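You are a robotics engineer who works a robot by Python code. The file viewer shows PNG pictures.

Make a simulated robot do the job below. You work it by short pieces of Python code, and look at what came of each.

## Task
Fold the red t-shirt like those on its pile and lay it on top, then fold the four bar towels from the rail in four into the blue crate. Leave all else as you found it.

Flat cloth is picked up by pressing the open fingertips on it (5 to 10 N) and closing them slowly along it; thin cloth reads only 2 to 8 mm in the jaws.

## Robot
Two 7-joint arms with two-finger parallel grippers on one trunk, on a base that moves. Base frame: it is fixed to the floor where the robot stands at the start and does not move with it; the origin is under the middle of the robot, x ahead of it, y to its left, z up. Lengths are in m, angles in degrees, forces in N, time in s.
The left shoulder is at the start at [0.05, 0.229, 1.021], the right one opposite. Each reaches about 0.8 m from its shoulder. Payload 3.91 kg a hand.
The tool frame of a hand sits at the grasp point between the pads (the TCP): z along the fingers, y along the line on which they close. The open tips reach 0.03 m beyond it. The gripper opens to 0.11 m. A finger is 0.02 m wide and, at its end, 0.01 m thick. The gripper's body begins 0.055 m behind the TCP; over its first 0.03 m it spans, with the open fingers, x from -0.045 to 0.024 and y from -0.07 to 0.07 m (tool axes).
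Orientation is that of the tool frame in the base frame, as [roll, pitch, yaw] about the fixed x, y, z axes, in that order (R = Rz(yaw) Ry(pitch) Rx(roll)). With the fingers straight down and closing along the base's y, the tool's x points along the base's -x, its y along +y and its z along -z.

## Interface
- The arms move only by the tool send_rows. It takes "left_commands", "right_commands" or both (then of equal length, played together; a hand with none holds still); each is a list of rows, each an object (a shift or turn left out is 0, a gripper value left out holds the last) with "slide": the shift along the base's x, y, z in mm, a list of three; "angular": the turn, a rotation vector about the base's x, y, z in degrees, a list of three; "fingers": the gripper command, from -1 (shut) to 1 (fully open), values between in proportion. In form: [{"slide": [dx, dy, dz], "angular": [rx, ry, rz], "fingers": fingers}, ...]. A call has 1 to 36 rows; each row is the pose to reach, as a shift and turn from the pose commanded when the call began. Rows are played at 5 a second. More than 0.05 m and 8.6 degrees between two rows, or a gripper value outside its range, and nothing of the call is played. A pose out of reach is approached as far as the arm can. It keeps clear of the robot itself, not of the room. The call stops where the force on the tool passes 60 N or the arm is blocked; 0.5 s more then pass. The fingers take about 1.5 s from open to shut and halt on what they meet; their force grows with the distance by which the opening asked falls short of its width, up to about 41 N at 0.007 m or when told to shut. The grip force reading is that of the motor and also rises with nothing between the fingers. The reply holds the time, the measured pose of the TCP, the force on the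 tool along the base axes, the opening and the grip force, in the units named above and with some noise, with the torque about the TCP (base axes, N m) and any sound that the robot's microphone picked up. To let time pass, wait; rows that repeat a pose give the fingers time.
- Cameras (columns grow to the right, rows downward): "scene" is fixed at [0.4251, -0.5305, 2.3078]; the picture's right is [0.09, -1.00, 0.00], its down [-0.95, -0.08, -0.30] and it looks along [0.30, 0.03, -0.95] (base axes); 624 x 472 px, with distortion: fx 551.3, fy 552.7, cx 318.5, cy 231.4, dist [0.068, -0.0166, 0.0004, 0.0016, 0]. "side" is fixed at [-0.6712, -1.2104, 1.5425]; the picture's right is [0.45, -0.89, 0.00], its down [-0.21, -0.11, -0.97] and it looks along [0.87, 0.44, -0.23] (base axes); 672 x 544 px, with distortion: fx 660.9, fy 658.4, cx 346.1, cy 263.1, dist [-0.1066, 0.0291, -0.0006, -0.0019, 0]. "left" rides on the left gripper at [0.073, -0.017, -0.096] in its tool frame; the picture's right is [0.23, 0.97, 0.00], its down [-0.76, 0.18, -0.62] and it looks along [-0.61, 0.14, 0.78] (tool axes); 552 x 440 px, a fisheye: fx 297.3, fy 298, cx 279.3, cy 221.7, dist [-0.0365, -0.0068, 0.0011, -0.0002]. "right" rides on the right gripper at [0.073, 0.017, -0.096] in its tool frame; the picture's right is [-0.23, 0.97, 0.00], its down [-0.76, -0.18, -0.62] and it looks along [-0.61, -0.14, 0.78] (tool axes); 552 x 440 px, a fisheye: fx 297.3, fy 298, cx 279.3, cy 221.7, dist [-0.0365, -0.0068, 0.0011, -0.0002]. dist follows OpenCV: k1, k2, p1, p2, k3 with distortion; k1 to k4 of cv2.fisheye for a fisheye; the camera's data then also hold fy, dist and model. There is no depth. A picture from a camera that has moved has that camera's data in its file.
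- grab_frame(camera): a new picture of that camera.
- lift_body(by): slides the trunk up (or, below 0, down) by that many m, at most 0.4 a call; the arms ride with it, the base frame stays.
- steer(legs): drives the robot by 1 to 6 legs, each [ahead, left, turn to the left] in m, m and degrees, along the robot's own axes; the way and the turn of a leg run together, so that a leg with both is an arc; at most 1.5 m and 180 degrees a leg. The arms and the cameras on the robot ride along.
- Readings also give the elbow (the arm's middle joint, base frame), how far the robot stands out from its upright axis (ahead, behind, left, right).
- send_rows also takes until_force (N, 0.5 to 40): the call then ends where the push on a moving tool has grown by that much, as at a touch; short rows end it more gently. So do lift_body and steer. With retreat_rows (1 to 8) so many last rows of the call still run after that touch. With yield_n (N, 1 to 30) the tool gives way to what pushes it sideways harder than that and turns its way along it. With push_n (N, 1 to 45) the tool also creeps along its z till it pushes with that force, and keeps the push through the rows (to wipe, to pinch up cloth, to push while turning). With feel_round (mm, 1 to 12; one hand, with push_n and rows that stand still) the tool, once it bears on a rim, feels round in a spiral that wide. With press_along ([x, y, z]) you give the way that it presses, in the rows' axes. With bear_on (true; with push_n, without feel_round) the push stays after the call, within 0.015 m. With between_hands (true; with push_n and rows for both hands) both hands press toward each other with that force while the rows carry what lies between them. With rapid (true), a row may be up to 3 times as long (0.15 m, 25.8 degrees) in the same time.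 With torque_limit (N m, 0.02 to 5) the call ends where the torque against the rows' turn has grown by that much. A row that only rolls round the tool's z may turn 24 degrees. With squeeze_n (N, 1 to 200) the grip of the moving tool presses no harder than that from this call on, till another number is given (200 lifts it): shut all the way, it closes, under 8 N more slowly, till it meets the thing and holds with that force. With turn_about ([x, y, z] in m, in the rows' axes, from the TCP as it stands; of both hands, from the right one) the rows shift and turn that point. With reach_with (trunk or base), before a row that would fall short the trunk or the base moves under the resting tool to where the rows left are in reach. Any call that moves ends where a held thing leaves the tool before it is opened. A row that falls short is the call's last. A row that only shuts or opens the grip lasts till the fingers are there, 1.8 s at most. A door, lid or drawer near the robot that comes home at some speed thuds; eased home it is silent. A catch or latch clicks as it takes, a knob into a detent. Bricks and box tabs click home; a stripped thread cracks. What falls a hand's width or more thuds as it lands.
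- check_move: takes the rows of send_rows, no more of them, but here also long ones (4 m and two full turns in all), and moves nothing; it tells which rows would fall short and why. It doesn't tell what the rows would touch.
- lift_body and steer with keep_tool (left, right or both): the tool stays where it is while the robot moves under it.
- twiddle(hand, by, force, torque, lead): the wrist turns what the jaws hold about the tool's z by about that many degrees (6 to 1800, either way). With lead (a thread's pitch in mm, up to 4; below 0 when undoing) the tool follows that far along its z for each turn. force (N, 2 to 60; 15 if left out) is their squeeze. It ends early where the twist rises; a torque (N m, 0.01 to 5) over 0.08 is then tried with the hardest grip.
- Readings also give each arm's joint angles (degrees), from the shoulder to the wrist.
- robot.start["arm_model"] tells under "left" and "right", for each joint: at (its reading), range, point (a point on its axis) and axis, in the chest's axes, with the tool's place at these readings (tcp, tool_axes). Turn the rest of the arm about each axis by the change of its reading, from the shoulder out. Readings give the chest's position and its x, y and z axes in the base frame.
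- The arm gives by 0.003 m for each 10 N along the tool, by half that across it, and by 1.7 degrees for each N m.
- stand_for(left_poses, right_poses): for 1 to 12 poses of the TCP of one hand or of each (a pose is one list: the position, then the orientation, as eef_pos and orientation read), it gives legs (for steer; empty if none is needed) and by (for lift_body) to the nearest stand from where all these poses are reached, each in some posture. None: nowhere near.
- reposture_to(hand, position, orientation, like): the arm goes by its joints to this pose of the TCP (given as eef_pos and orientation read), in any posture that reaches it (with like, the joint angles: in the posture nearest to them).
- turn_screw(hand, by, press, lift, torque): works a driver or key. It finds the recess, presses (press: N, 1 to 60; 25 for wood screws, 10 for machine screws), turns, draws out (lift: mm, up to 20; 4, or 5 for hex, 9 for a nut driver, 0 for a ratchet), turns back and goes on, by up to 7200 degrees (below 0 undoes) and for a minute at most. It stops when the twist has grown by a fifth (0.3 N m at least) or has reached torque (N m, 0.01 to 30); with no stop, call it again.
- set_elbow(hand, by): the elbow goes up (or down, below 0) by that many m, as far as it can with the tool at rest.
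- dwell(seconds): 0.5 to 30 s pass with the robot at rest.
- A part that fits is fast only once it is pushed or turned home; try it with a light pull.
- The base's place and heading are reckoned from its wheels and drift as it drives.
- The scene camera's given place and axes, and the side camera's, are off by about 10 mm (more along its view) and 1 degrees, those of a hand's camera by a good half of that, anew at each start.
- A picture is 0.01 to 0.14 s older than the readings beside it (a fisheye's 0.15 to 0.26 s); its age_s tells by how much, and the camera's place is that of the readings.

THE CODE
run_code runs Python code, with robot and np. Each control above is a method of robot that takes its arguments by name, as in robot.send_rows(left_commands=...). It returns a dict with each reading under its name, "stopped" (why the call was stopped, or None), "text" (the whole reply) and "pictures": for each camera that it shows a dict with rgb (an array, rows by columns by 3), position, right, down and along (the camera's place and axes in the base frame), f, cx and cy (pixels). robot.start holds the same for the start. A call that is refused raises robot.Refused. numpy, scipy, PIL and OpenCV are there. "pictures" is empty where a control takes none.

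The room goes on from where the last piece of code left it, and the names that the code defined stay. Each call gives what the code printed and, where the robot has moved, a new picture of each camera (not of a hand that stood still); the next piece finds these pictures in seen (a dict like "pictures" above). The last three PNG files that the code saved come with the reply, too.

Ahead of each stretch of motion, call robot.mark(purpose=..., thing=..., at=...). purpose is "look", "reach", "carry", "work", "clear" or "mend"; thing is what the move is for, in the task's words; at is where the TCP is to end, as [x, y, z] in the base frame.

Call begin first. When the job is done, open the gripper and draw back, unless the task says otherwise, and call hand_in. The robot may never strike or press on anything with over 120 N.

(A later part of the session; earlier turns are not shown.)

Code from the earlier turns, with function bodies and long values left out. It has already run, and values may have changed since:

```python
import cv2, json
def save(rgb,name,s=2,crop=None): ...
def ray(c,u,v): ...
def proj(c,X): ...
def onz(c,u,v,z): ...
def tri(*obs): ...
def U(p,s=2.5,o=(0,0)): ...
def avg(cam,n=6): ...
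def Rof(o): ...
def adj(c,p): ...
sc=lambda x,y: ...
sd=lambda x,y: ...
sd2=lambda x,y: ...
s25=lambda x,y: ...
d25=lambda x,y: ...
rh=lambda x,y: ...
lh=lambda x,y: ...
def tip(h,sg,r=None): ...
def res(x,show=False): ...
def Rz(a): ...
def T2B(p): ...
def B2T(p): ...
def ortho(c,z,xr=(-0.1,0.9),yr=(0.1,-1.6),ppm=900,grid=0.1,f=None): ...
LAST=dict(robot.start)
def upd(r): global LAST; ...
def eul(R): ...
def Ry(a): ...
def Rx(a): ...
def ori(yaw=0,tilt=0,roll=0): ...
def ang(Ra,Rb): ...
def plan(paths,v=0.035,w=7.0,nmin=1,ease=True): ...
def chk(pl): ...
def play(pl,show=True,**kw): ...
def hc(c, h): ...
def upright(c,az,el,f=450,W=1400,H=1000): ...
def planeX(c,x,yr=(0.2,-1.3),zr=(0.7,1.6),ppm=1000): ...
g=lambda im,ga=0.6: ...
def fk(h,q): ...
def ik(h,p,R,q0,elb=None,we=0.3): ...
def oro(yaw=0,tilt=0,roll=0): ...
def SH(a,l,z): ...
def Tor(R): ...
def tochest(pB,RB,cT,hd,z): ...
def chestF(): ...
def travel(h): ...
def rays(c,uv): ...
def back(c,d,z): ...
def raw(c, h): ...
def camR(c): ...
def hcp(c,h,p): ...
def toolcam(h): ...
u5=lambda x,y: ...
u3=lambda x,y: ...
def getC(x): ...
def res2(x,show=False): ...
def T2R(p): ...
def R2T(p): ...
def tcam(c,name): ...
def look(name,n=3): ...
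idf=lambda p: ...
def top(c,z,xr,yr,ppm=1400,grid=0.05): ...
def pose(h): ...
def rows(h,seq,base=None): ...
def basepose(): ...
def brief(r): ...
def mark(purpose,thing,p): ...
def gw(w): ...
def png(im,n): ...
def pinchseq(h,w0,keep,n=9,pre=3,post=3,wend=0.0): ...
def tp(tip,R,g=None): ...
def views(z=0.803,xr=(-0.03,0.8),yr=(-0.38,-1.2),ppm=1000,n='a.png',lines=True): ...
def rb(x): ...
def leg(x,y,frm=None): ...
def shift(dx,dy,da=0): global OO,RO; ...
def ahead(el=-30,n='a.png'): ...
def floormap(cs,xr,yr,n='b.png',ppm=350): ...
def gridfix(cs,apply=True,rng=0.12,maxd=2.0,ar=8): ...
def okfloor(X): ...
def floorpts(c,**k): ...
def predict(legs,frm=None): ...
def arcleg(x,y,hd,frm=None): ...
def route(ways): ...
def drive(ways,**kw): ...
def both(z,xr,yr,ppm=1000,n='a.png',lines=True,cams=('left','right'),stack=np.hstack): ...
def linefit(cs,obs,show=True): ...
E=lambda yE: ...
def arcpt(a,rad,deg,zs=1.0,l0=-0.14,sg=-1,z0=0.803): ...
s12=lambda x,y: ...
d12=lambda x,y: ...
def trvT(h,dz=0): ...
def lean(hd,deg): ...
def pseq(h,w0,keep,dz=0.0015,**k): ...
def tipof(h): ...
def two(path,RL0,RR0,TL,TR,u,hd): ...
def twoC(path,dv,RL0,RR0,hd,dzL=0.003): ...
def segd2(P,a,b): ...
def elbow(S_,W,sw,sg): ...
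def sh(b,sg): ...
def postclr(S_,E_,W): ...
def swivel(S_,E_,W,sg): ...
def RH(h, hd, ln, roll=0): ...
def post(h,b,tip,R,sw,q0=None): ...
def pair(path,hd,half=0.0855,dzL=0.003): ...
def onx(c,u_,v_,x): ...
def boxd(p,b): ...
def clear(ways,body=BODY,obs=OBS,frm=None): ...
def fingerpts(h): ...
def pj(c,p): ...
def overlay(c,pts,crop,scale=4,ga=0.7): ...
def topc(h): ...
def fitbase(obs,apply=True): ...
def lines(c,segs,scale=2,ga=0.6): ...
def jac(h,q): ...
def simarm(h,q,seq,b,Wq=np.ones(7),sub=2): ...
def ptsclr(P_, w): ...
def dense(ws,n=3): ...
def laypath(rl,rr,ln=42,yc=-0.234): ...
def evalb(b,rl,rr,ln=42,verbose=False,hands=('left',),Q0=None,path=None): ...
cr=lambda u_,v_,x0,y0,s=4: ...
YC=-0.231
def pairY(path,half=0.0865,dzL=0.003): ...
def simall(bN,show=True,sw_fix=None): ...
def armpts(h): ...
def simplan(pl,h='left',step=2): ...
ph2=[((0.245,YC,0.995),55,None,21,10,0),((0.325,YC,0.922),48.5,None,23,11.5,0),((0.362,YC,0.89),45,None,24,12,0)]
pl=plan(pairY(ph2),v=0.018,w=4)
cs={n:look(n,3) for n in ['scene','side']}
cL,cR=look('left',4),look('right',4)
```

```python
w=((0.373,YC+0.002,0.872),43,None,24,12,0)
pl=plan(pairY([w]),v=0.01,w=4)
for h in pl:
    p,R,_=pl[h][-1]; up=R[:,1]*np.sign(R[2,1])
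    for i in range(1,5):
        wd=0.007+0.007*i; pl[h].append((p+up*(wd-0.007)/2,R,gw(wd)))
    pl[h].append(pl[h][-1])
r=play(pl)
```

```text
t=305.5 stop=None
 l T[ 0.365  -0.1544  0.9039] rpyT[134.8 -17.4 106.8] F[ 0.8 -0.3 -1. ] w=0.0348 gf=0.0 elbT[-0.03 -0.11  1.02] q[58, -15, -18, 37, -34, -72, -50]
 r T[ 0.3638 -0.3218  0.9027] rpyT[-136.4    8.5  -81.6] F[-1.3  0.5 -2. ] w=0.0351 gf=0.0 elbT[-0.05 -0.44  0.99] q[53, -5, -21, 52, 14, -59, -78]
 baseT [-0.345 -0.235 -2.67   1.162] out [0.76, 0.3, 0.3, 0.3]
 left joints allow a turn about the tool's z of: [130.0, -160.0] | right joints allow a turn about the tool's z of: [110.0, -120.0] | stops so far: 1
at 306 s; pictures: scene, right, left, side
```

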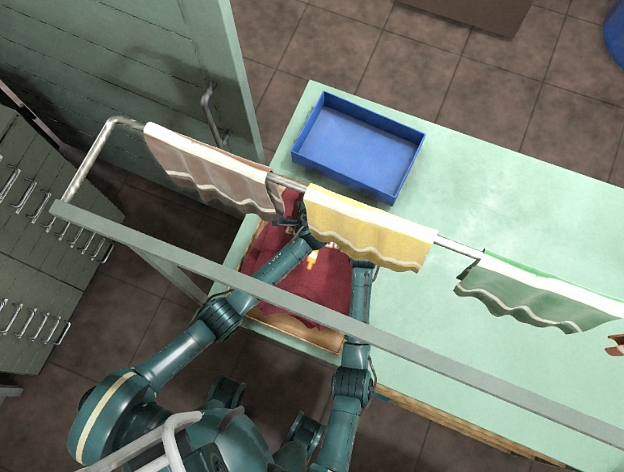

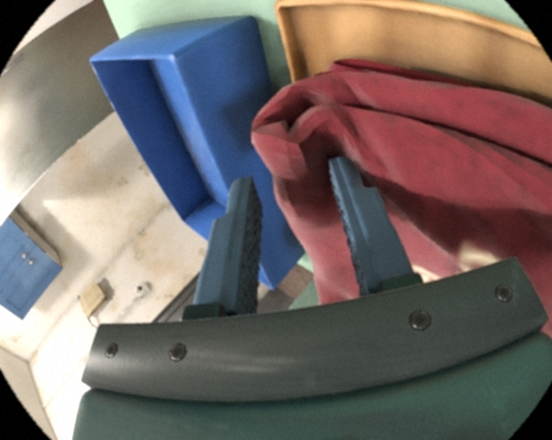

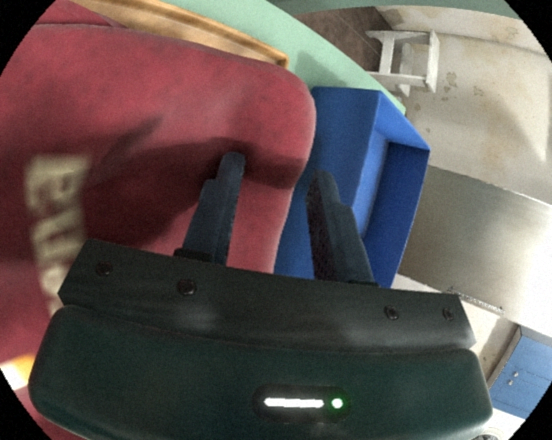

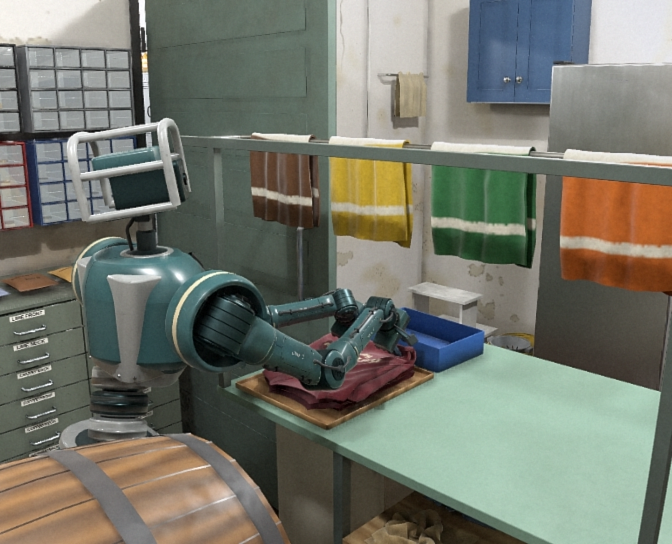

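```python
pL,RLc=pose('left'); pR,RRc=pose('right')
mark('work','red t-shirt, corner',pR+[0.018,0,-0.006])
pl=plan({'left':[(pL+[-0.002,0,0.008],RLc,None),(pL+[-0.008,0,0.018],RLc,None),(pL+[-0.015,0,0.028],RLc,None)],
 'right':[(pR+[0.008,-0.004,0.013],RRc,None),(pR+[0.019,-0.008,0.008],RRc,None),(pR+[0.019,-0.008,-0.008],RRc,None)]},v=0.009)
print(len(pl['left'])); r=play(pl)
back=[((0.345,YC,0.935),45,None,22,11,0),((0.25,YC,1.02),50,None,19,9,0),((0.14,YC,1.06),52,None,16,6,0)]
pl=plan(pairY(back),v=0.03,w=5); simplan(pl,step=3); t=chk(pl); print(t)
if t.startswith('every'):
    mark('clear','red t-shirt',back[-1][0]); r=play(pl)
cs={n:look(n,3) for n in ['scene','side']}
png(top(cs['scene'],0.85,(-0.05,0.47),(0.02,-0.44),1600),'a.png')
png(cv2.resize(g(cs['side']['rgb'][290:450,220:460],.7),None,fx=4,fy=4,interpolation=cv2.INTER_CUBIC),'b.png')
```

```text
6
t=307.2 stop=None
 l T[ 0.3502 -0.1538  0.932 ] rpyT[134.8 -17.4 106.7] F[ 1.   0.3 -1.4] w=0.0348 gf=0.0 elbT[-0.03 -0.1   1.  ] q[55, -14, -19, 49, -33, -79, -55]
 r T[ 0.3828 -0.3306  0.8949] rpyT[-136.4    8.5  -81.6] F[-1.2  0.5 -1.2] w=0.0351 gf=0.0 elbT[-0.04 -0.44  1.01] q[57, -6, -20, 42, 16, -53, -81]
 baseT [-0.345 -0.235 -2.67   1.162] out [0.78, 0.3, 0.3, 0.3]
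 left joints allow a turn about the tool's z of: [140.0, -80.0] | right joints allow a turn about the tool's z of: [180.0, -110.0] | stops so far: 1
l 0 [ 54. -14. -19.  51. -33. -79. -56.] [-0.035 -0.101  1.001] [ 0.23 -0.23  1.06] 7 [0.192 0.028 0.021 0.037 0.245 0.221]
l 3 [ 48. -13. -20.  67. -33. -85. -60.] [-0.052 -0.096  0.975] [ 0.2  -0.23  1.09] 6 [0.192 0.034 0.027 0.041 0.218 0.193]
l 6 [ 42. -13. -22.  90. -35. -97. -68.] [-0.074 -0.094  0.95 ] [ 0.12 -0.22  1.14] 6 [0.192 0.048 0.041 0.053 0.171 0.133]
l 9 [  37.  -13.  -27.  109.  -38. -109.  -73.] [-0.093 -0.097  0.934] [ 0.04 -0.21  1.18] 6 [0.192 0.064 0.057 0.07  0.132 0.075]
l 12 [  34.  -14.  -32.  123.  -42. -118.  -77.] [-0.107 -0.099  0.923] [-0.03 -0.21  1.19] 8 [0.192 0.077 0.07  0.086 0.105 0.049]
every row is in reach
t=310.4 stop=None
 l T[ 0.1176 -0.1526  1.0809] rpyT[126.9  -9.6 102.9] F[ 0.7  0.2 -1. ] w=0.0348 gf=0.1 elbT[-0.12 -0.12  0.92] q[32, -17, -30, 123, -45, -115, -80]
 r T[ 0.1159 -0.3197  1.078 ] rpyT[-127.8    4.   -85.4] F[-1.6  0.5 -2.1] w=0.0351 gf=0.1 elbT[-0.11 -0.45  0.93] q[37, -2, -30, 128, -2, -112, -64]
 baseT [-0.345 -0.235 -2.67   1.162] out [0.51, 0.3, 0.3, 0.3]
 left joints allow a turn about the tool's z of: [90.0, -10.0] | right joints allow a turn about the tool's z of: [50.0, -220.0] | stops so far: 1
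at 310 s; pictures: scene, right, left, side, a.png, b.png
```

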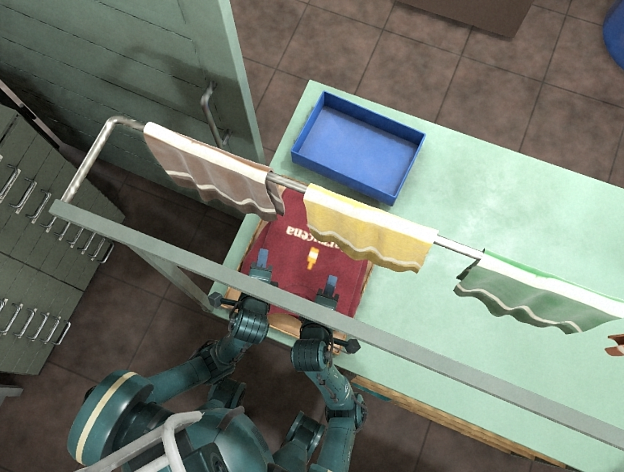

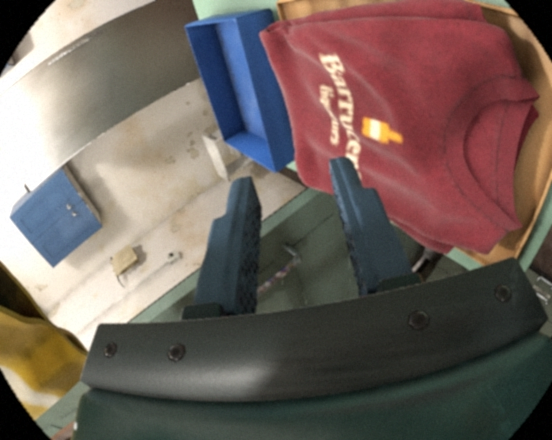

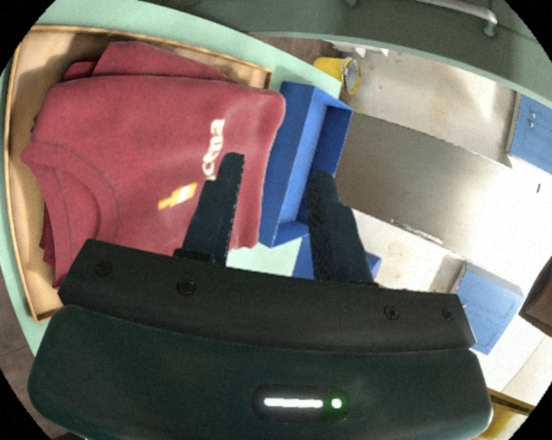

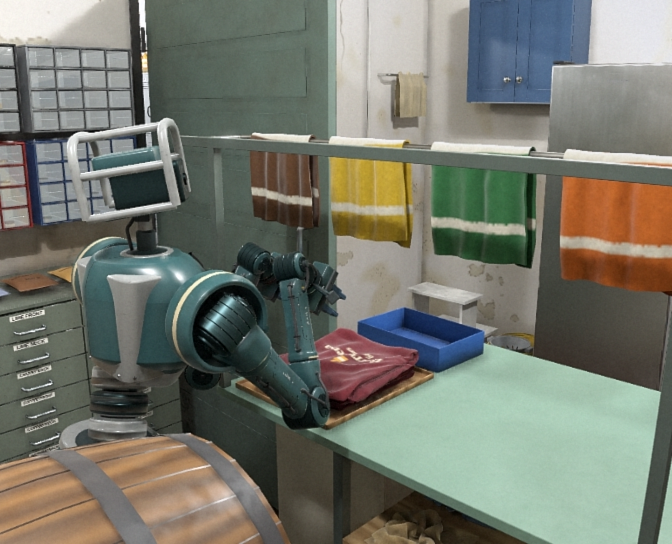

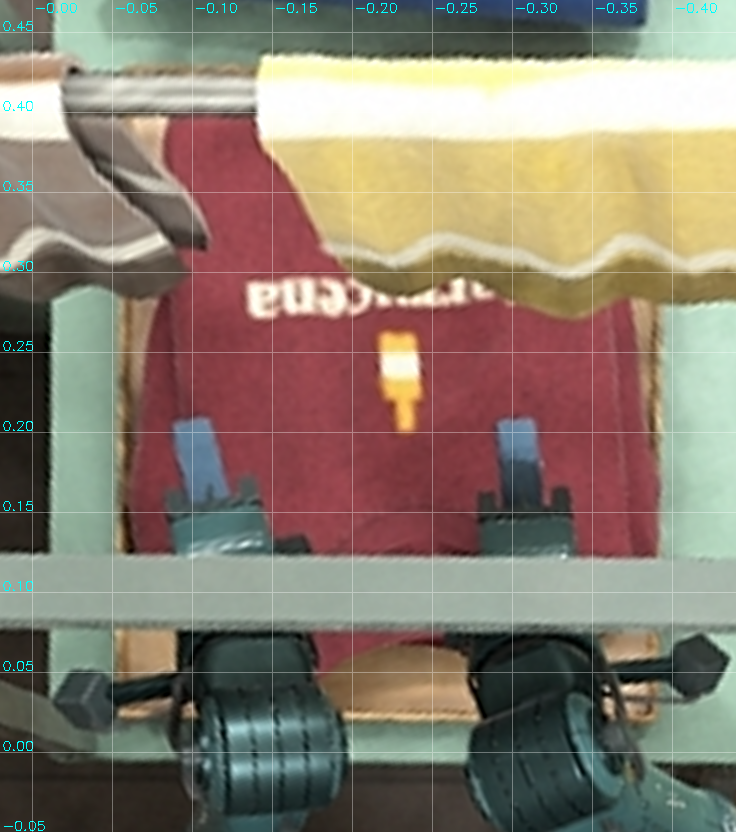

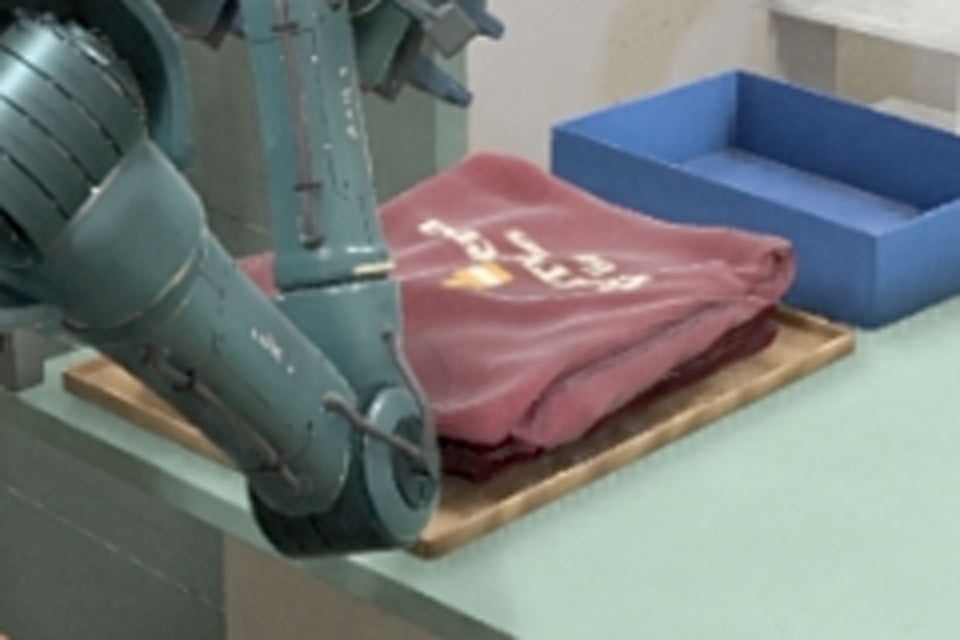

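```python
cL,cR=look('left',6),look('right',6)
png(np.hstack([g(top(cL,0.85,(-0.02,0.47),(0.0,-0.44),1500),.7),g(top(cR,0.85,(-0.02,0.47),(0.0,-0.44),1500),.7)]),'a.png')
png(cv2.resize(g(cL['rgb'][0:300,0:330],.7),None,fx=3.2,fy=3.2,interpolation=cv2.INTER_CUBIC),'b.png')
png(cv2.resize(g(cR['rgb'][0:300,222:552],.7),None,fx=3.2,fy=3.2,interpolation=cv2.INTER_CUBIC),'c.png')
```

```text
at 310 s; pictures: a.png, b.png, c.png
```

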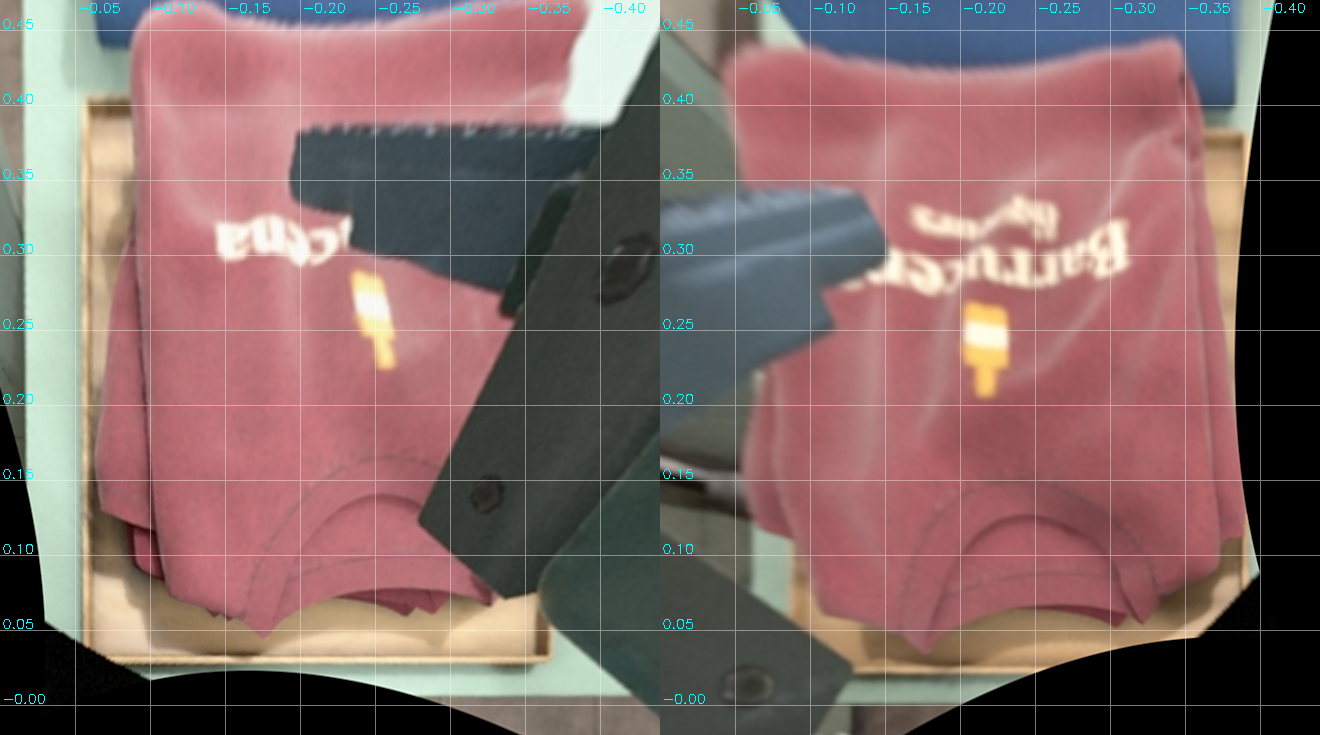

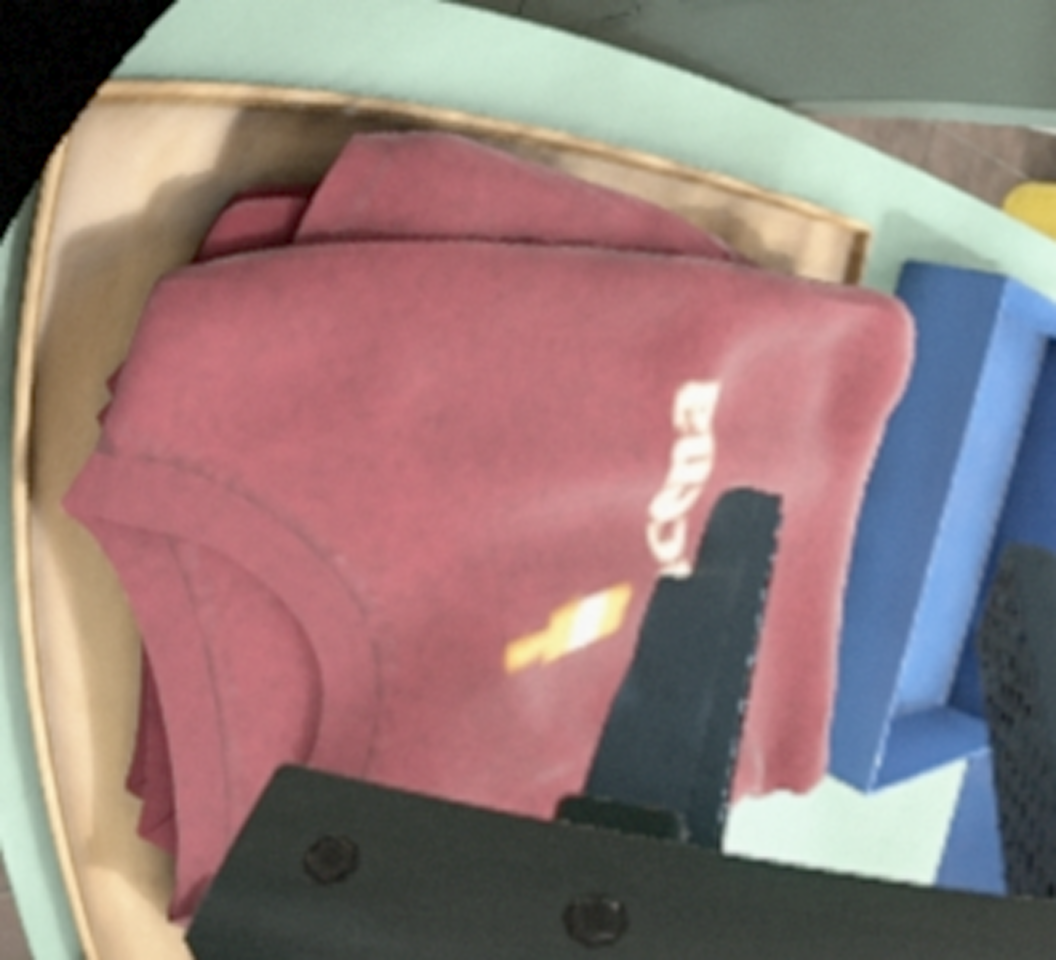

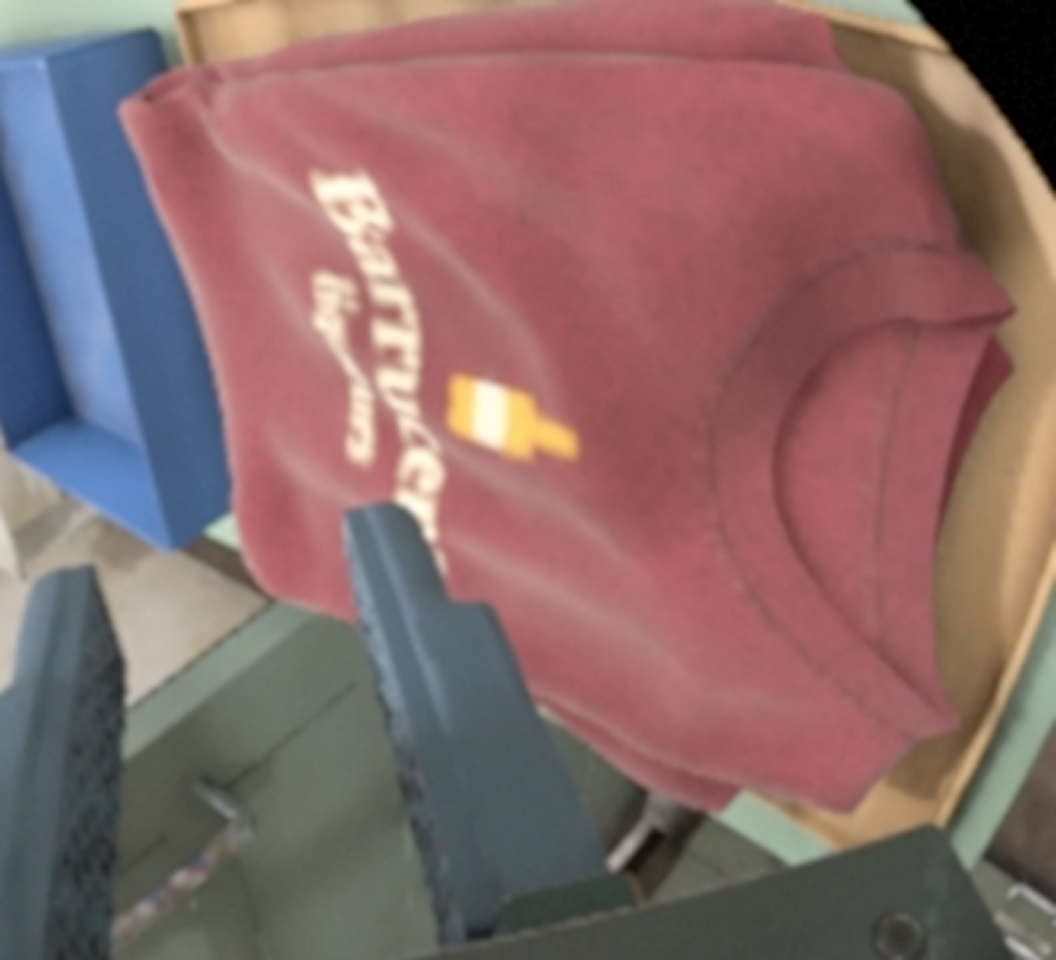

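```python
Lc=lambda u_,v_:(cL,u_/3.2-.5,v_/3.2-.5); Rc=lambda u_,v_:(cR,222+u_/3.2-.5,v_/3.2-.5); Sc=lambda u_,v_:(cs['side'],220+u_/4-.5,290+v_/4-.5)
def T(*o):
    X,e=tri(*o); return X.round(3),np.round(e,4)
print('hem R corner',T(Rc(825,17),Sc(548,447)))
print('hem L corner',T(Lc(355,135),Rc(718,808)))
print('collar L',T(Lc(64,507),Rc(958,722)))
print('collar R',T(Lc(172,918),Rc(1014,310)))
print('pile collar R',T(Lc(140,838),Rc(1013,368)))
print('bottle',T(Lc(587,622),Rc(488,413),Sc(487,275)),T(Lc(587,622),Rc(488,413)))
print('fold R',T(Lc(826,775),Rc(120,105),Sc(790,243)))
print('fold L',T(Lc(910,315),Rc(255,585),Sc(490,155)))
print('shoulder L',T(Lc(158,283),Rc(850,808)))
print('tray NL',onz(cL,*Lc(88,97)[1:],0.815),'tray FL',T(Lc(866,228),(cs['scene'],266,181)), 'tray FR',T(Rc(178,8),Sc(855,335)))
png(cv2.resize(g(cs['scene']['rgb'][170:370,200:400],.6),None,fx=5,fy=5,interpolation=cv2.INTER_CUBIC),'c.png')
```

```text
hem R corner (array([ 0.119, -0.391,  0.84 ]), array([0.0041, 0.0041]))
hem L corner (array([ 0.124, -0.069,  0.853]), array([0.0053, 0.0053]))
collar L (array([ 0.04 , -0.177,  0.85 ]), array([0.0053, 0.0053]))
collar R (array([ 0.061, -0.322,  0.856]), array([0.0061, 0.0061]))
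pile collar R (array([ 0.058, -0.299,  0.837]), array([0.0055, 0.0055]))
bottle (array([ 0.236, -0.234,  0.875]), array([0.0063, 0.0061, 0.0017])) (array([ 0.234, -0.233,  0.877]), array([0.006, 0.006]))
fold R (array([ 0.419, -0.35 ,  0.876]), array([0.0108, 0.009 , 0.002 ]))
fold L (array([ 0.384, -0.096,  0.89 ]), array([0.0064, 0.0057, 0.0039]))
shoulder L (array([ 0.067, -0.115,  0.855]), array([0.0051, 0.0051]))
tray NL [ 0.0386 -0.0537  0.815 ] tray FL (array([ 0.385, -0.044,  0.866]), array([0.0147, 0.0147])) tray FR (array([ 0.439, -0.39 ,  0.807]), array([0.0043, 0.0043]))
at 310 s; pictures: c.png
```

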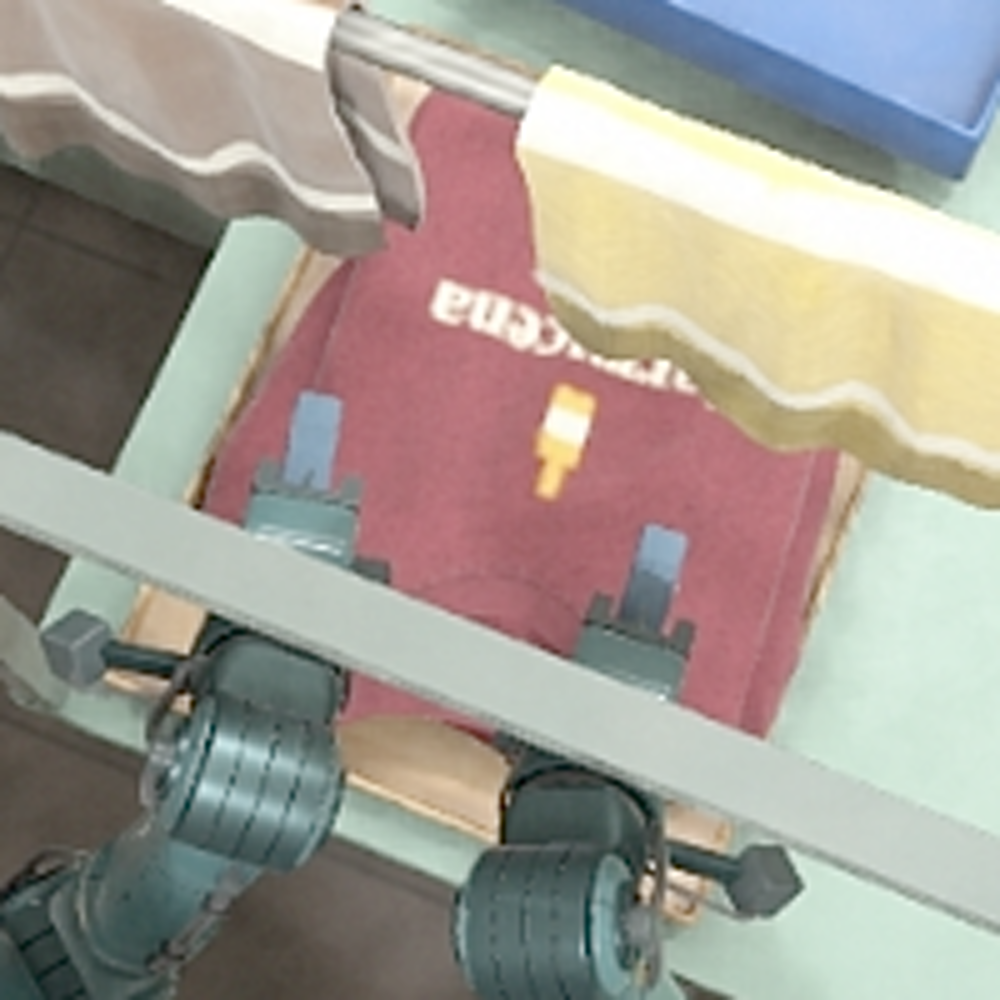

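```python
bx,by,hd,cz=basepose()
for z_ in (1.162,1.27):
  b=(bx,by,hd,z_)
  for h,tip,ln,ro in [('right',(0.16,-0.415,0.828),4,0),('right',(0.16,-0.04,0.83),4,10),('right',(0.16,-0.09,0.84),4,10)]:
    for sw in (15,40,60):
        s=post(h,b,np.array(tip),RH(h,0,ln,ro),sw)
        if s is None: print(z_,h,tip,sw,'far'); continue
        print(z_,h,tip,sw,s[0].round(),round(s[1],4),round(s[2],1),s[3][3].round(2),round(s[4],3))
```

```text
1.162 right (0.16, -0.415, 0.828) 15 [  37.   11.  -26.   88.   25. -113.  -66.] 0.0001 0.0 [-0.11 -0.52  0.93] 0.467
1.162 right (0.16, -0.415, 0.828) 40 [  43.   20.  -39.   88.   39. -107.  -56.] 0.0 0.0 [-0.1  -0.57  0.96] 0.467
1.162 right (0.16, -0.415, 0.828) 60 [ 54.  29. -58.  88.  55. -97. -46.] 0.0 0.0 [-0.08 -0.61  1.01] 0.467
1.162 right (0.16, -0.04, 0.83) 15 far
1.162 right (0.16, -0.04, 0.83) 40 far
1.162 right (0.16, -0.04, 0.83) 60 far
1.162 right (0.16, -0.09, 0.84) 15 [ 58. -21. -52.  48.  37. -90. -40.] 0.0 0.0 [-0.05 -0.35  1.02] 0.573
1.162 right (0.16, -0.09, 0.84) 40 [ 60. -20. -56.  48.  42. -88. -38.] 0.0 0.0 [-0.05 -0.36  1.03] 0.573
1.162 right (0.16, -0.09, 0.84) 60 [ 67. -16. -72.  48.  59. -82. -33.] 0.0 0.0 [-0.03 -0.37  1.05] 0.573
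1.27 right (0.16, -0.415, 0.828) 15 [ 28.   5. -20.  76.  12. -98. -74.] 0.0 0.0 [-0.14 -0.49  1.01] 0.505
1.27 right (0.16, -0.415, 0.828) 40 [ 36.  18. -41.  76.  33. -92. -60.] 0.0 0.0 [-0.12 -0.56  1.04] 0.505
1.27 right (0.16, -0.415, 0.828) 60 [ 46.  25. -61.  76.  48. -84. -51.] 0.0 0.0 [-0.1  -0.59  1.08] 0.505
1.27 right (0.16, -0.04, 0.83) 15 far
1.27 right (0.16, -0.04, 0.83) 40 far
1.27 right (0.16, -0.04, 0.83) 60 far
1.27 right (0.16, -0.09, 0.84) 15 [ 63. -21. -88.  31.  70. -64. -39.] 0.0024 0.6 [-0.05 -0.35  1.14] 0.602
1.27 right (0.16, -0.09, 0.84) 40 [ 63. -21. -89.  31.  71. -64. -39.] 0.0024 0.6 [-0.05 -0.35  1.14] 0.602
1.27 right (0.16, -0.09, 0.84) 60 [ 63. -21. -89.  31.  71. -64. -39.] 0.0024 0.6 [-0.05 -0.35  1.14] 0.602
at 310 s; pictures: none, as the robot has not moved
```

```python
Rq=RH('right',0,8,0)
pl=plan({'right':[tp((0.16,-0.395,0.95),RH('right',0,25,2),gw(0.055)),tp((0.162,-0.419,0.875),Rq,gw(0.055)),tp((0.162,-0.419,0.829),Rq,gw(0.055))]},v=0.03,w=6)
simplan(pl,'right',3); t=chk(pl); print(t)
if t.startswith('every'):
    mark('reach','red t-shirt, right edge',pl['right'][-1][0]); r=play(pl)
    cs={n:look(n,3) for n in ['scene','side']}
    png(overlay(cs['side'],fingerpts('right'),(260,300,460,450),5),'a.png')
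```

```text
r 0 [  37.   -2.  -28.  127.   -1. -113.  -65.] [-0.106 -0.457  0.924] [-0.02 -0.35  1.19] 15 
r 3 [  36.    1.  -19.  118.    7. -118.  -69.] [-0.11  -0.476  0.921] [ 0.03 -0.39  1.17] 12 
r 6 [  36.    3.  -16.  104.   11. -120.  -73.] [-0.11  -0.488  0.922] [ 0.1  -0.41  1.13] 12 
r 9 [  33.    4.  -16.   92.   12. -115.  -74.] [-0.121 -0.49   0.913] [ 0.13 -0.42  1.06] 12 
r 10 [  32.    4.  -16.   92.   12. -113.  -74.] [-0.126 -0.491  0.91 ] [ 0.13 -0.42  1.05] 12 
every row is in reach
t=313.0 stop=None
 l T[ 0.1177 -0.1527  1.0808] rpyT[126.9  -9.6 103. ] F[ 0.5  0.2 -1.2] w=0.0348 gf=0.1 elbT[-0.12 -0.12  0.92] q[32, -17, -30, 123, -45, -115, -80]
 r T[ 0.1584 -0.4199  0.8589] rpyT[-172.    -0.2  -90. ] F[-0.3 -0.4 -0.4] w=0.0552 gf=0.1 elbT[-0.1  -0.58  0.95] q[42, 22, -39, 92, 38, -105, -55]
 baseT [-0.345 -0.235 -2.67   1.161] out [0.56, 0.3, 0.3, 0.41]
 right joints allow a turn about the tool's z of: [230.0, -130.0] | stops so far: 1
at 313 s; pictures: scene, right, side, a.png
```

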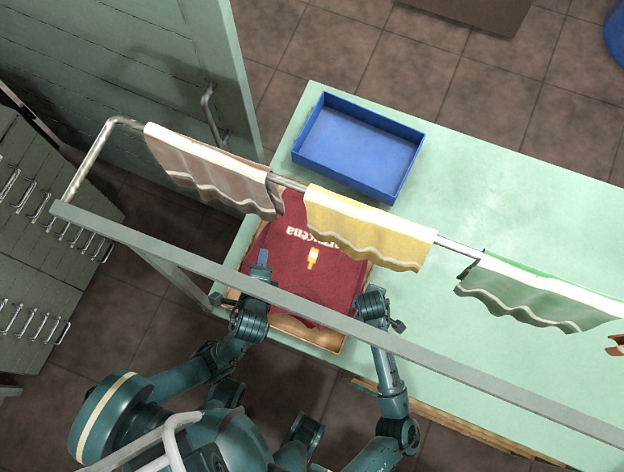

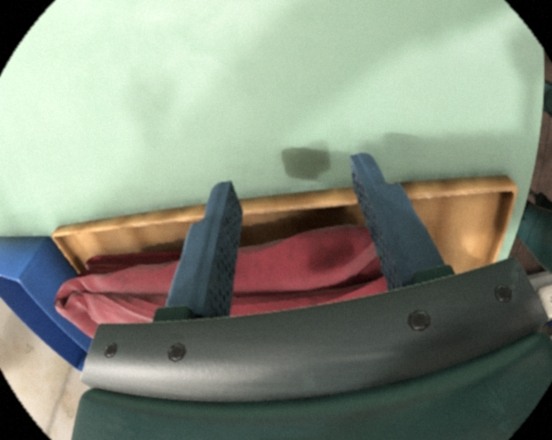

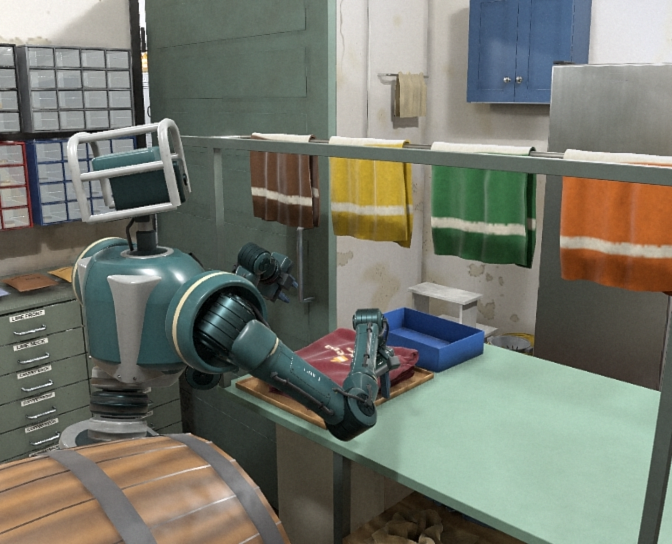

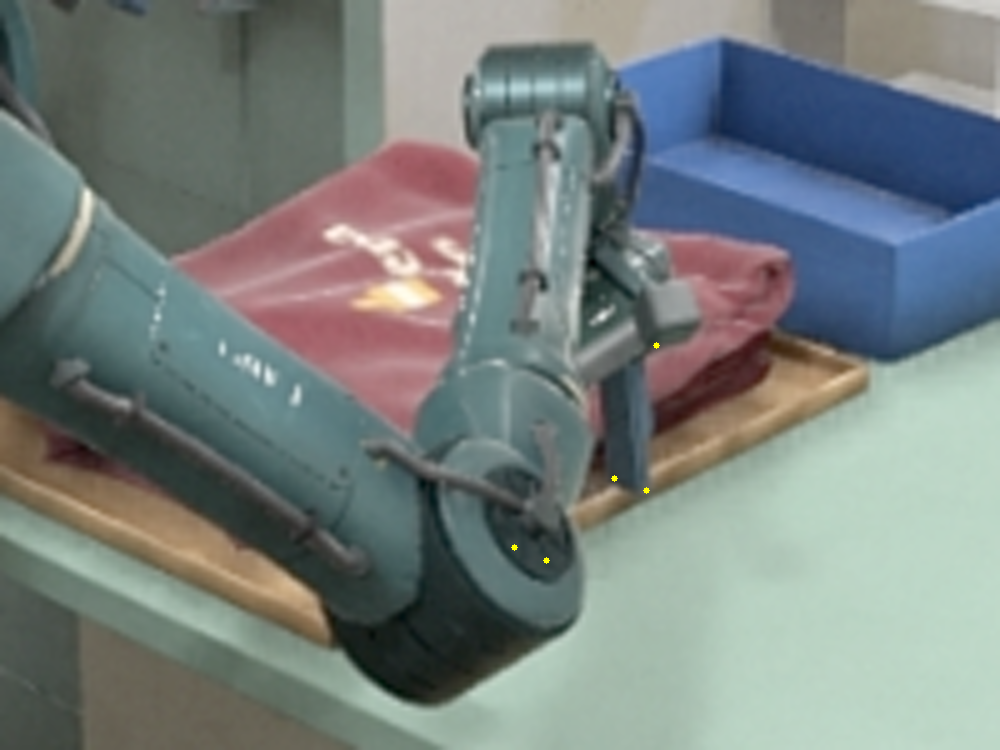

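```python
pl=plan({'right':[tp((0.169,-0.395,0.829),Rq),tp((0.169,-0.374,0.833),Rq),tp((0.169,-0.360,0.845),Rq)]},v=0.006,ease=False)
mark('work','red t-shirt, right edge',pl['right'][-1][0]); r=play(pl,until_force=5)
cs={n:look(n,3) for n in ['scene','side']}
png(top(cs['scene'],0.85,(-0.05,0.47),(0.02,-0.44),1600),'a.png')
```

```text
t=316.1 stop=None
 l T[ 0.1177 -0.1528  1.0808] rpyT[126.9  -9.6 103. ] F[ 0.6  0.1 -1.1] w=0.0348 gf=0.1 elbT[-0.12 -0.12  0.92] q[32, -17, -30, 123, -45, -115, -80]
 r T[ 0.165  -0.36    0.8749] rpyT[-172.2    0.2  -89.9] F[-0.3 -1.3 -0.7] w=0.0552 gf=0.0 elbT[-0.08 -0.54  0.96] q[46, 14, -42, 88, 36, -107, -50]
 baseT [-0.345 -0.235 -2.67   1.161] out [0.57, 0.3, 0.3, 0.36]
 right joints allow a turn about the tool's z of: [200.0, -140.0] | stops so far: 1
at 316 s; pictures: scene, right, side, a.png
```

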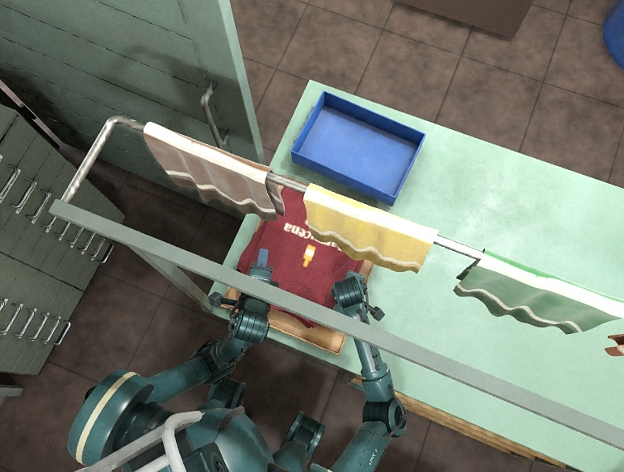

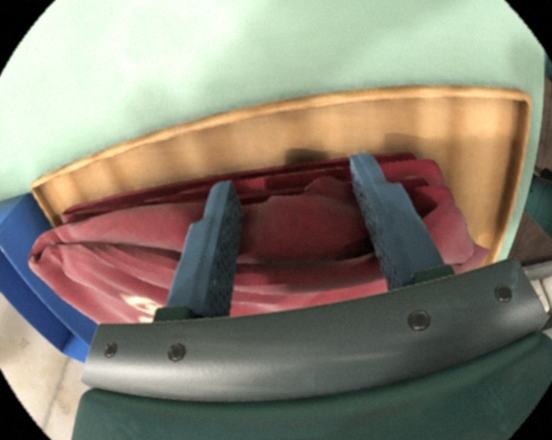

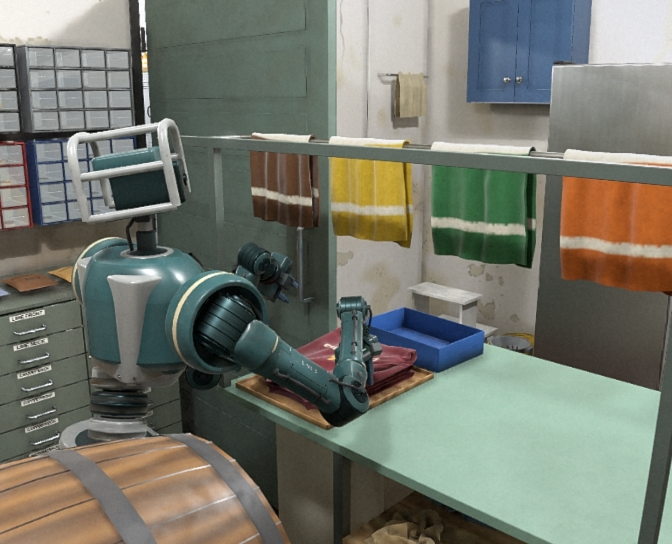

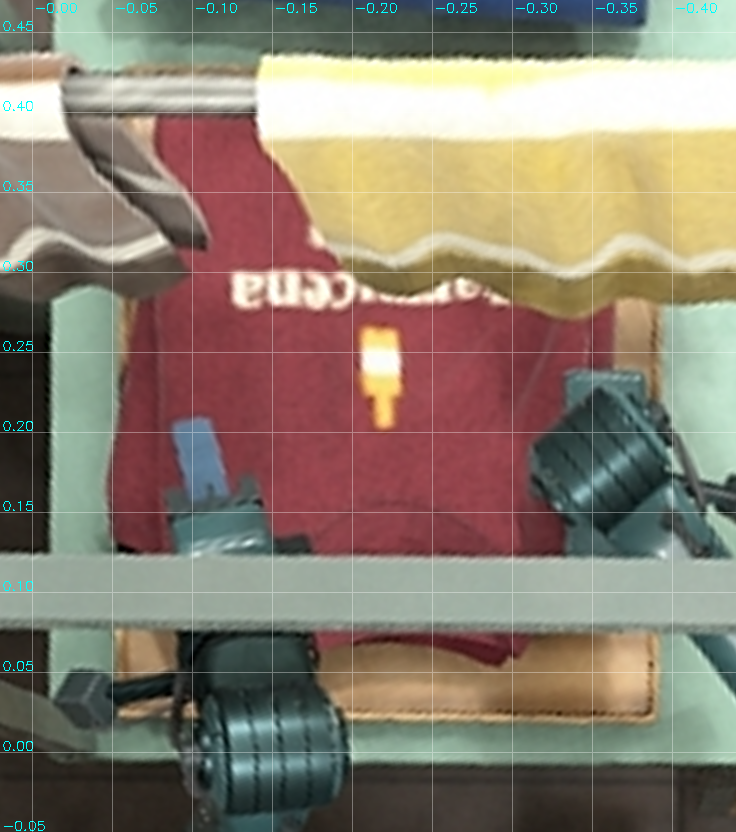

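```python
b=basepose()
for x_,ln,ro in [(0.165,5,35),(0.165,5,42),(0.175,10,38),(0.18,0,35),(0.175,15,42)]:
    ws=[(*pose('left'),None),tp((x_,-0.09,0.96),RH('left',0,25,ro-8)),tp((x_,-0.02,0.88),RH('left',0,ln,ro)),tp((x_,-0.015,0.838),RH('left',0,ln,ro)),tp((x_,-0.08,0.846),RH('left',0,ln,ro))]
    sq=dense(ws,2); o=simarm('left',np.array(LAST['left_joint angles']),sq,b)
    print(x_,ln,ro)
    for (q_,P_),w_ in list(zip(o,sq))[1::2]: print('  ',q_.round(),P_[3].round(3),P_[5].round(2),round(swivel(P_[1],P_[3],P_[5],1)),ptsclr(P_,w_).round(3))
```

```text
0.165 5 35
   [  34.  -14.  -19.  103.  -43. -122.  -86.] [-0.106 -0.097  0.922] [ 0.08 -0.19  1.14] 0 [0.192 0.075 0.068 0.066 0.104 0.055]
   [  34.   -7.  -14.   88.  -40. -123.  -93.] [-0.101 -0.06   0.916] [ 0.15 -0.15  1.06] 2 [0.192 0.053 0.046 0.019 0.09  0.077]
   [  30.   -7.  -13.   85.  -39. -117.  -89.] [-0.116 -0.057  0.904] [ 0.15 -0.14  1.02] 1 [0.192 0.066 0.059 0.019 0.089 0.076]
   [  33.  -14.  -17.   79.  -42. -119.  -84.] [-0.109 -0.095  0.92 ] [ 0.15 -0.21  1.03] -2 [0.192 0.077 0.07  0.061 0.11  0.099]
0.165 5 42
   [  34.  -13.  -23.   99.  -48. -122.  -84.] [-0.103 -0.096  0.925] [ 0.09 -0.21  1.13] 3 [0.192 0.072 0.065 0.069 0.107 0.068]
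   [  34.   -7.  -18.   85.  -44. -122.  -91.] [-0.1   -0.06   0.916] [ 0.15 -0.17  1.04] 4 [0.192 0.052 0.045 0.025 0.09  0.081]
   [  30.   -7.  -17.   81.  -43. -117.  -87.] [-0.115 -0.058  0.906] [ 0.15 -0.16  1.  ] 3 [0.192 0.065 0.058 0.026 0.09  0.08 ]
   [  34.  -14.  -20.   74.  -46. -119.  -81.] [-0.106 -0.097  0.923] [ 0.15 -0.23  1.01] 0 [0.192 0.075 0.068 0.067 0.111 0.109]
0.175 10 38
   [  35.  -14.  -20.   99.  -44. -121.  -85.] [-0.1   -0.098  0.927] [ 0.09 -0.2   1.13] 1 [0.192 0.07  0.063 0.065 0.114 0.067]
   [  33.   -7.  -16.   88.  -42. -119.  -89.] [-0.104 -0.059  0.913] [ 0.14 -0.16  1.05] 3 [0.192 0.056 0.049 0.023 0.097 0.076]
   [  29.   -6.  -15.   85.  -41. -113.  -85.] [-0.12  -0.056  0.902] [ 0.14 -0.15  1.01] 2 [0.192 0.069 0.062 0.023 0.096 0.075]
   [  32.  -13.  -19.   78.  -44. -116.  -80.] [-0.112 -0.094  0.917] [ 0.14 -0.22  1.02] -1 [0.192 0.078 0.071 0.064 0.117 0.101]
0.18 0 35
   [  36.  -14.  -18.  100.  -42. -120.  -86.] [-0.099 -0.098  0.929] [ 0.1  -0.19  1.14] 0 [0.192 0.07  0.063 0.062 0.115 0.066]
   [  39.   -8.  -12.   80.  -39. -123.  -94.] [-0.08  -0.064  0.934] [ 0.18 -0.15  1.06] 2 [0.192 0.035 0.028 0.014 0.107 0.104]
   [  35.   -7.  -11.   77.  -38. -118.  -90.] [-0.093 -0.061  0.922] [ 0.18 -0.14  1.02] 1 [0.192 0.046 0.039 0.014 0.106 0.104]
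   [  38.  -14.  -14.   70.  -40. -119.  -85.] [-0.087 -0.099  0.939] [ 0.18 -0.21  1.03] -2 [0.192 0.061 0.054 0.055 0.125 0.122]
0.175 15 42
   [  36.  -14.  -22.   97.  -47. -121.  -84.] [-0.098 -0.097  0.929] [ 0.1  -0.21  1.13] 3 [0.192 0.069 0.062 0.067 0.116 0.074]
   [  30.   -6.  -19.   89.  -45. -117.  -85.] [-0.114 -0.057  0.906] [ 0.13 -0.17  1.04] 5 [0.192 0.064 0.057 0.029 0.095 0.068]
   [  27.   -6.  -18.   86.  -44. -111.  -80.] [-0.129 -0.053  0.896] [ 0.13 -0.16  1.  ] 4 [0.192 0.077 0.07  0.029 0.094 0.066]
   [  30.  -13.  -22.   79.  -47. -114.  -75.] [-0.119 -0.092  0.911] [ 0.13 -0.23  1.  ] 1 [0.192 0.084 0.077 0.07  0.116 0.098]
at 316 s; pictures: none, as the robot has not moved
```

```python
b=list(basepose()); q0=np.array(LAST['left_joint angles'])
for cz in (1.24,1.27):
  q=q0
  for s in (.33,.66,1): q=simarm('left',q,[(*pose('left'),None)],(*b[:3],b[3]+(cz-b[3])*s))[0][0]
  for x_,ln,ro in [(0.17,8,35),(0.17,8,42),(0.17,12,40)]:
    ws=[(*pose('left'),None),tp((x_,-0.09,0.96),RH('left',0,28,ro-8)),tp((x_,-0.022,0.885),RH('left',0,ln+3,ro)),tp((x_,-0.017,0.84),RH('left',0,ln,ro)),tp((x_,-0.08,0.846),RH('left',0,ln,ro))]
    sq=dense(ws,2); o=simarm('left',q,sq,(*b[:3],cz))
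    print(cz,x_,ln,ro)
    for (q_,P_),w_ in list(zip(o,sq))[1::2]: print('  ',q_.round(),P_[3].round(3),P_[5].round(2),round(swivel(P_[1],P_[3],P_[5],1)),ptsclr(P_,w_).round(3))
```

```text
1.24 0.17 8 35
   [  24.  -10.  -22.  101.  -39. -110.  -76.] [-0.148 -0.077  0.969] [ 0.08 -0.19  1.13] 0 [0.192 0.102 0.095 0.067 0.105 0.054]
   [  26.   -5.  -16.   85.  -36. -110.  -80.] [-0.133 -0.049  0.971] [ 0.14 -0.15  1.06] 3 [0.192 0.08  0.073 0.022 0.092 0.067]
   [  25.   -5.  -15.   77.  -35. -105.  -78.] [-0.136 -0.048  0.97 ] [ 0.14 -0.14  1.02] 2 [0.192 0.083 0.076 0.018 0.093 0.074]
   [  28.  -12.  -18.   71.  -38. -107.  -73.] [-0.127 -0.084  0.983] [ 0.14 -0.21  1.02] -1 [0.192 0.087 0.08  0.06  0.113 0.097]
1.24 0.17 8 42
   [  25.  -11.  -25.   96.  -45. -111.  -73.] [-0.142 -0.081  0.973] [ 0.08 -0.21  1.12] 1 [0.192 0.099 0.092 0.075 0.11  0.067]
   [  27.   -6.  -19.   80.  -42. -111.  -78.] [-0.13  -0.054  0.974] [ 0.14 -0.17  1.05] 4 [0.192 0.078 0.071 0.031 0.093 0.072]
   [  27.   -6.  -18.   72.  -40. -106.  -75.] [-0.131 -0.054  0.974] [ 0.15 -0.16  1.  ] 3 [0.192 0.079 0.072 0.028 0.094 0.078]
   [  30.  -13.  -21.   65.  -43. -108.  -70.] [-0.12  -0.092  0.989] [ 0.15 -0.23  1.01] 0 [0.192 0.084 0.077 0.068 0.114 0.107]
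1.24 0.17 12 40
   [  25.  -11.  -24.   98.  -43. -110.  -74.] [-0.144 -0.08   0.972] [ 0.08 -0.21  1.12] 1 [0.192 0.1   0.093 0.073 0.109 0.063]
   [  25.   -5.  -19.   84.  -41. -108.  -76.] [-0.14  -0.049  0.968] [ 0.13 -0.16  1.05] 4 [0.192 0.087 0.08  0.031 0.09  0.062]
   [  24.   -5.  -18.   77.  -39. -104.  -73.] [-0.142 -0.049  0.966] [ 0.13 -0.16  1.  ] 3 [0.192 0.089 0.082 0.028 0.091 0.067]
   [  27.  -12.  -21.   70.  -42. -106.  -68.] [-0.132 -0.086  0.981] [ 0.13 -0.22  1.01] 0 [0.192 0.092 0.085 0.068 0.113 0.096]
1.27 0.17 8 35
   [  21.   -9.  -22.   99.  -38. -106.  -72.] [-0.159 -0.07   0.992] [ 0.08 -0.19  1.13] 0 [0.192 0.111 0.104 0.066 0.105 0.054]
   [  25.   -5.  -17.   81.  -35. -106.  -77.] [-0.14  -0.045  0.998] [ 0.14 -0.15  1.06] 3 [0.192 0.086 0.079 0.021 0.092 0.067]
   [  25.   -5.  -16.   73.  -33. -101.  -74.] [-0.139 -0.045  0.998] [ 0.14 -0.14  1.02] 3 [0.192 0.085 0.078 0.017 0.093 0.074]
   [  28.  -11.  -19.   66.  -36. -103.  -69.] [-0.129 -0.082  1.011] [ 0.14 -0.21  1.02] -1 [0.192 0.087 0.08  0.059 0.113 0.097]
1.27 0.17 8 42
   [  23.  -10.  -25.   94.  -44. -107.  -70.] [-0.153 -0.076  0.997] [ 0.08 -0.21  1.12] 1 [0.192 0.107 0.1   0.075 0.11  0.067]
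   [  26.   -6.  -20.   76.  -41. -107.  -74.] [-0.135 -0.052  1.001] [ 0.14 -0.17  1.05] 4 [0.192 0.082 0.075 0.032 0.093 0.072]
   [  26.   -6.  -18.   67.  -39. -102.  -71.] [-0.132 -0.053  1.003] [ 0.15 -0.16  1.  ] 4 [0.192 0.08  0.073 0.028 0.094 0.078]
   [  30.  -13.  -21.   59.  -41. -103.  -66.] [-0.121 -0.091  1.019] [ 0.15 -0.23  1.01] 0 [0.192 0.084 0.077 0.068 0.114 0.107]
1.27 0.17 12 40
   [  22.  -10.  -24.   95.  -42. -107.  -70.] [-0.155 -0.074  0.995] [ 0.08 -0.21  1.12] 1 [0.192 0.108 0.101 0.073 0.109 0.063]
   [  23.   -5.  -20.   80.  -40. -105.  -72.] [-0.146 -0.047  0.995] [ 0.13 -0.16  1.05] 4 [0.192 0.092 0.085 0.031 0.09  0.062]
   [  24.   -5.  -19.   72.  -38. -100.  -69.] [-0.144 -0.047  0.995] [ 0.13 -0.16  1.  ] 4 [0.192 0.091 0.084 0.028 0.091 0.067]
   [  27.  -12.  -22.   65.  -41. -102.  -65.] [-0.133 -0.085  1.01 ] [ 0.13 -0.22  1.01] 0 [0.192 0.092 0.085 0.068 0.113 0.096]
at 316 s; pictures: none, as the robot has not moved
```

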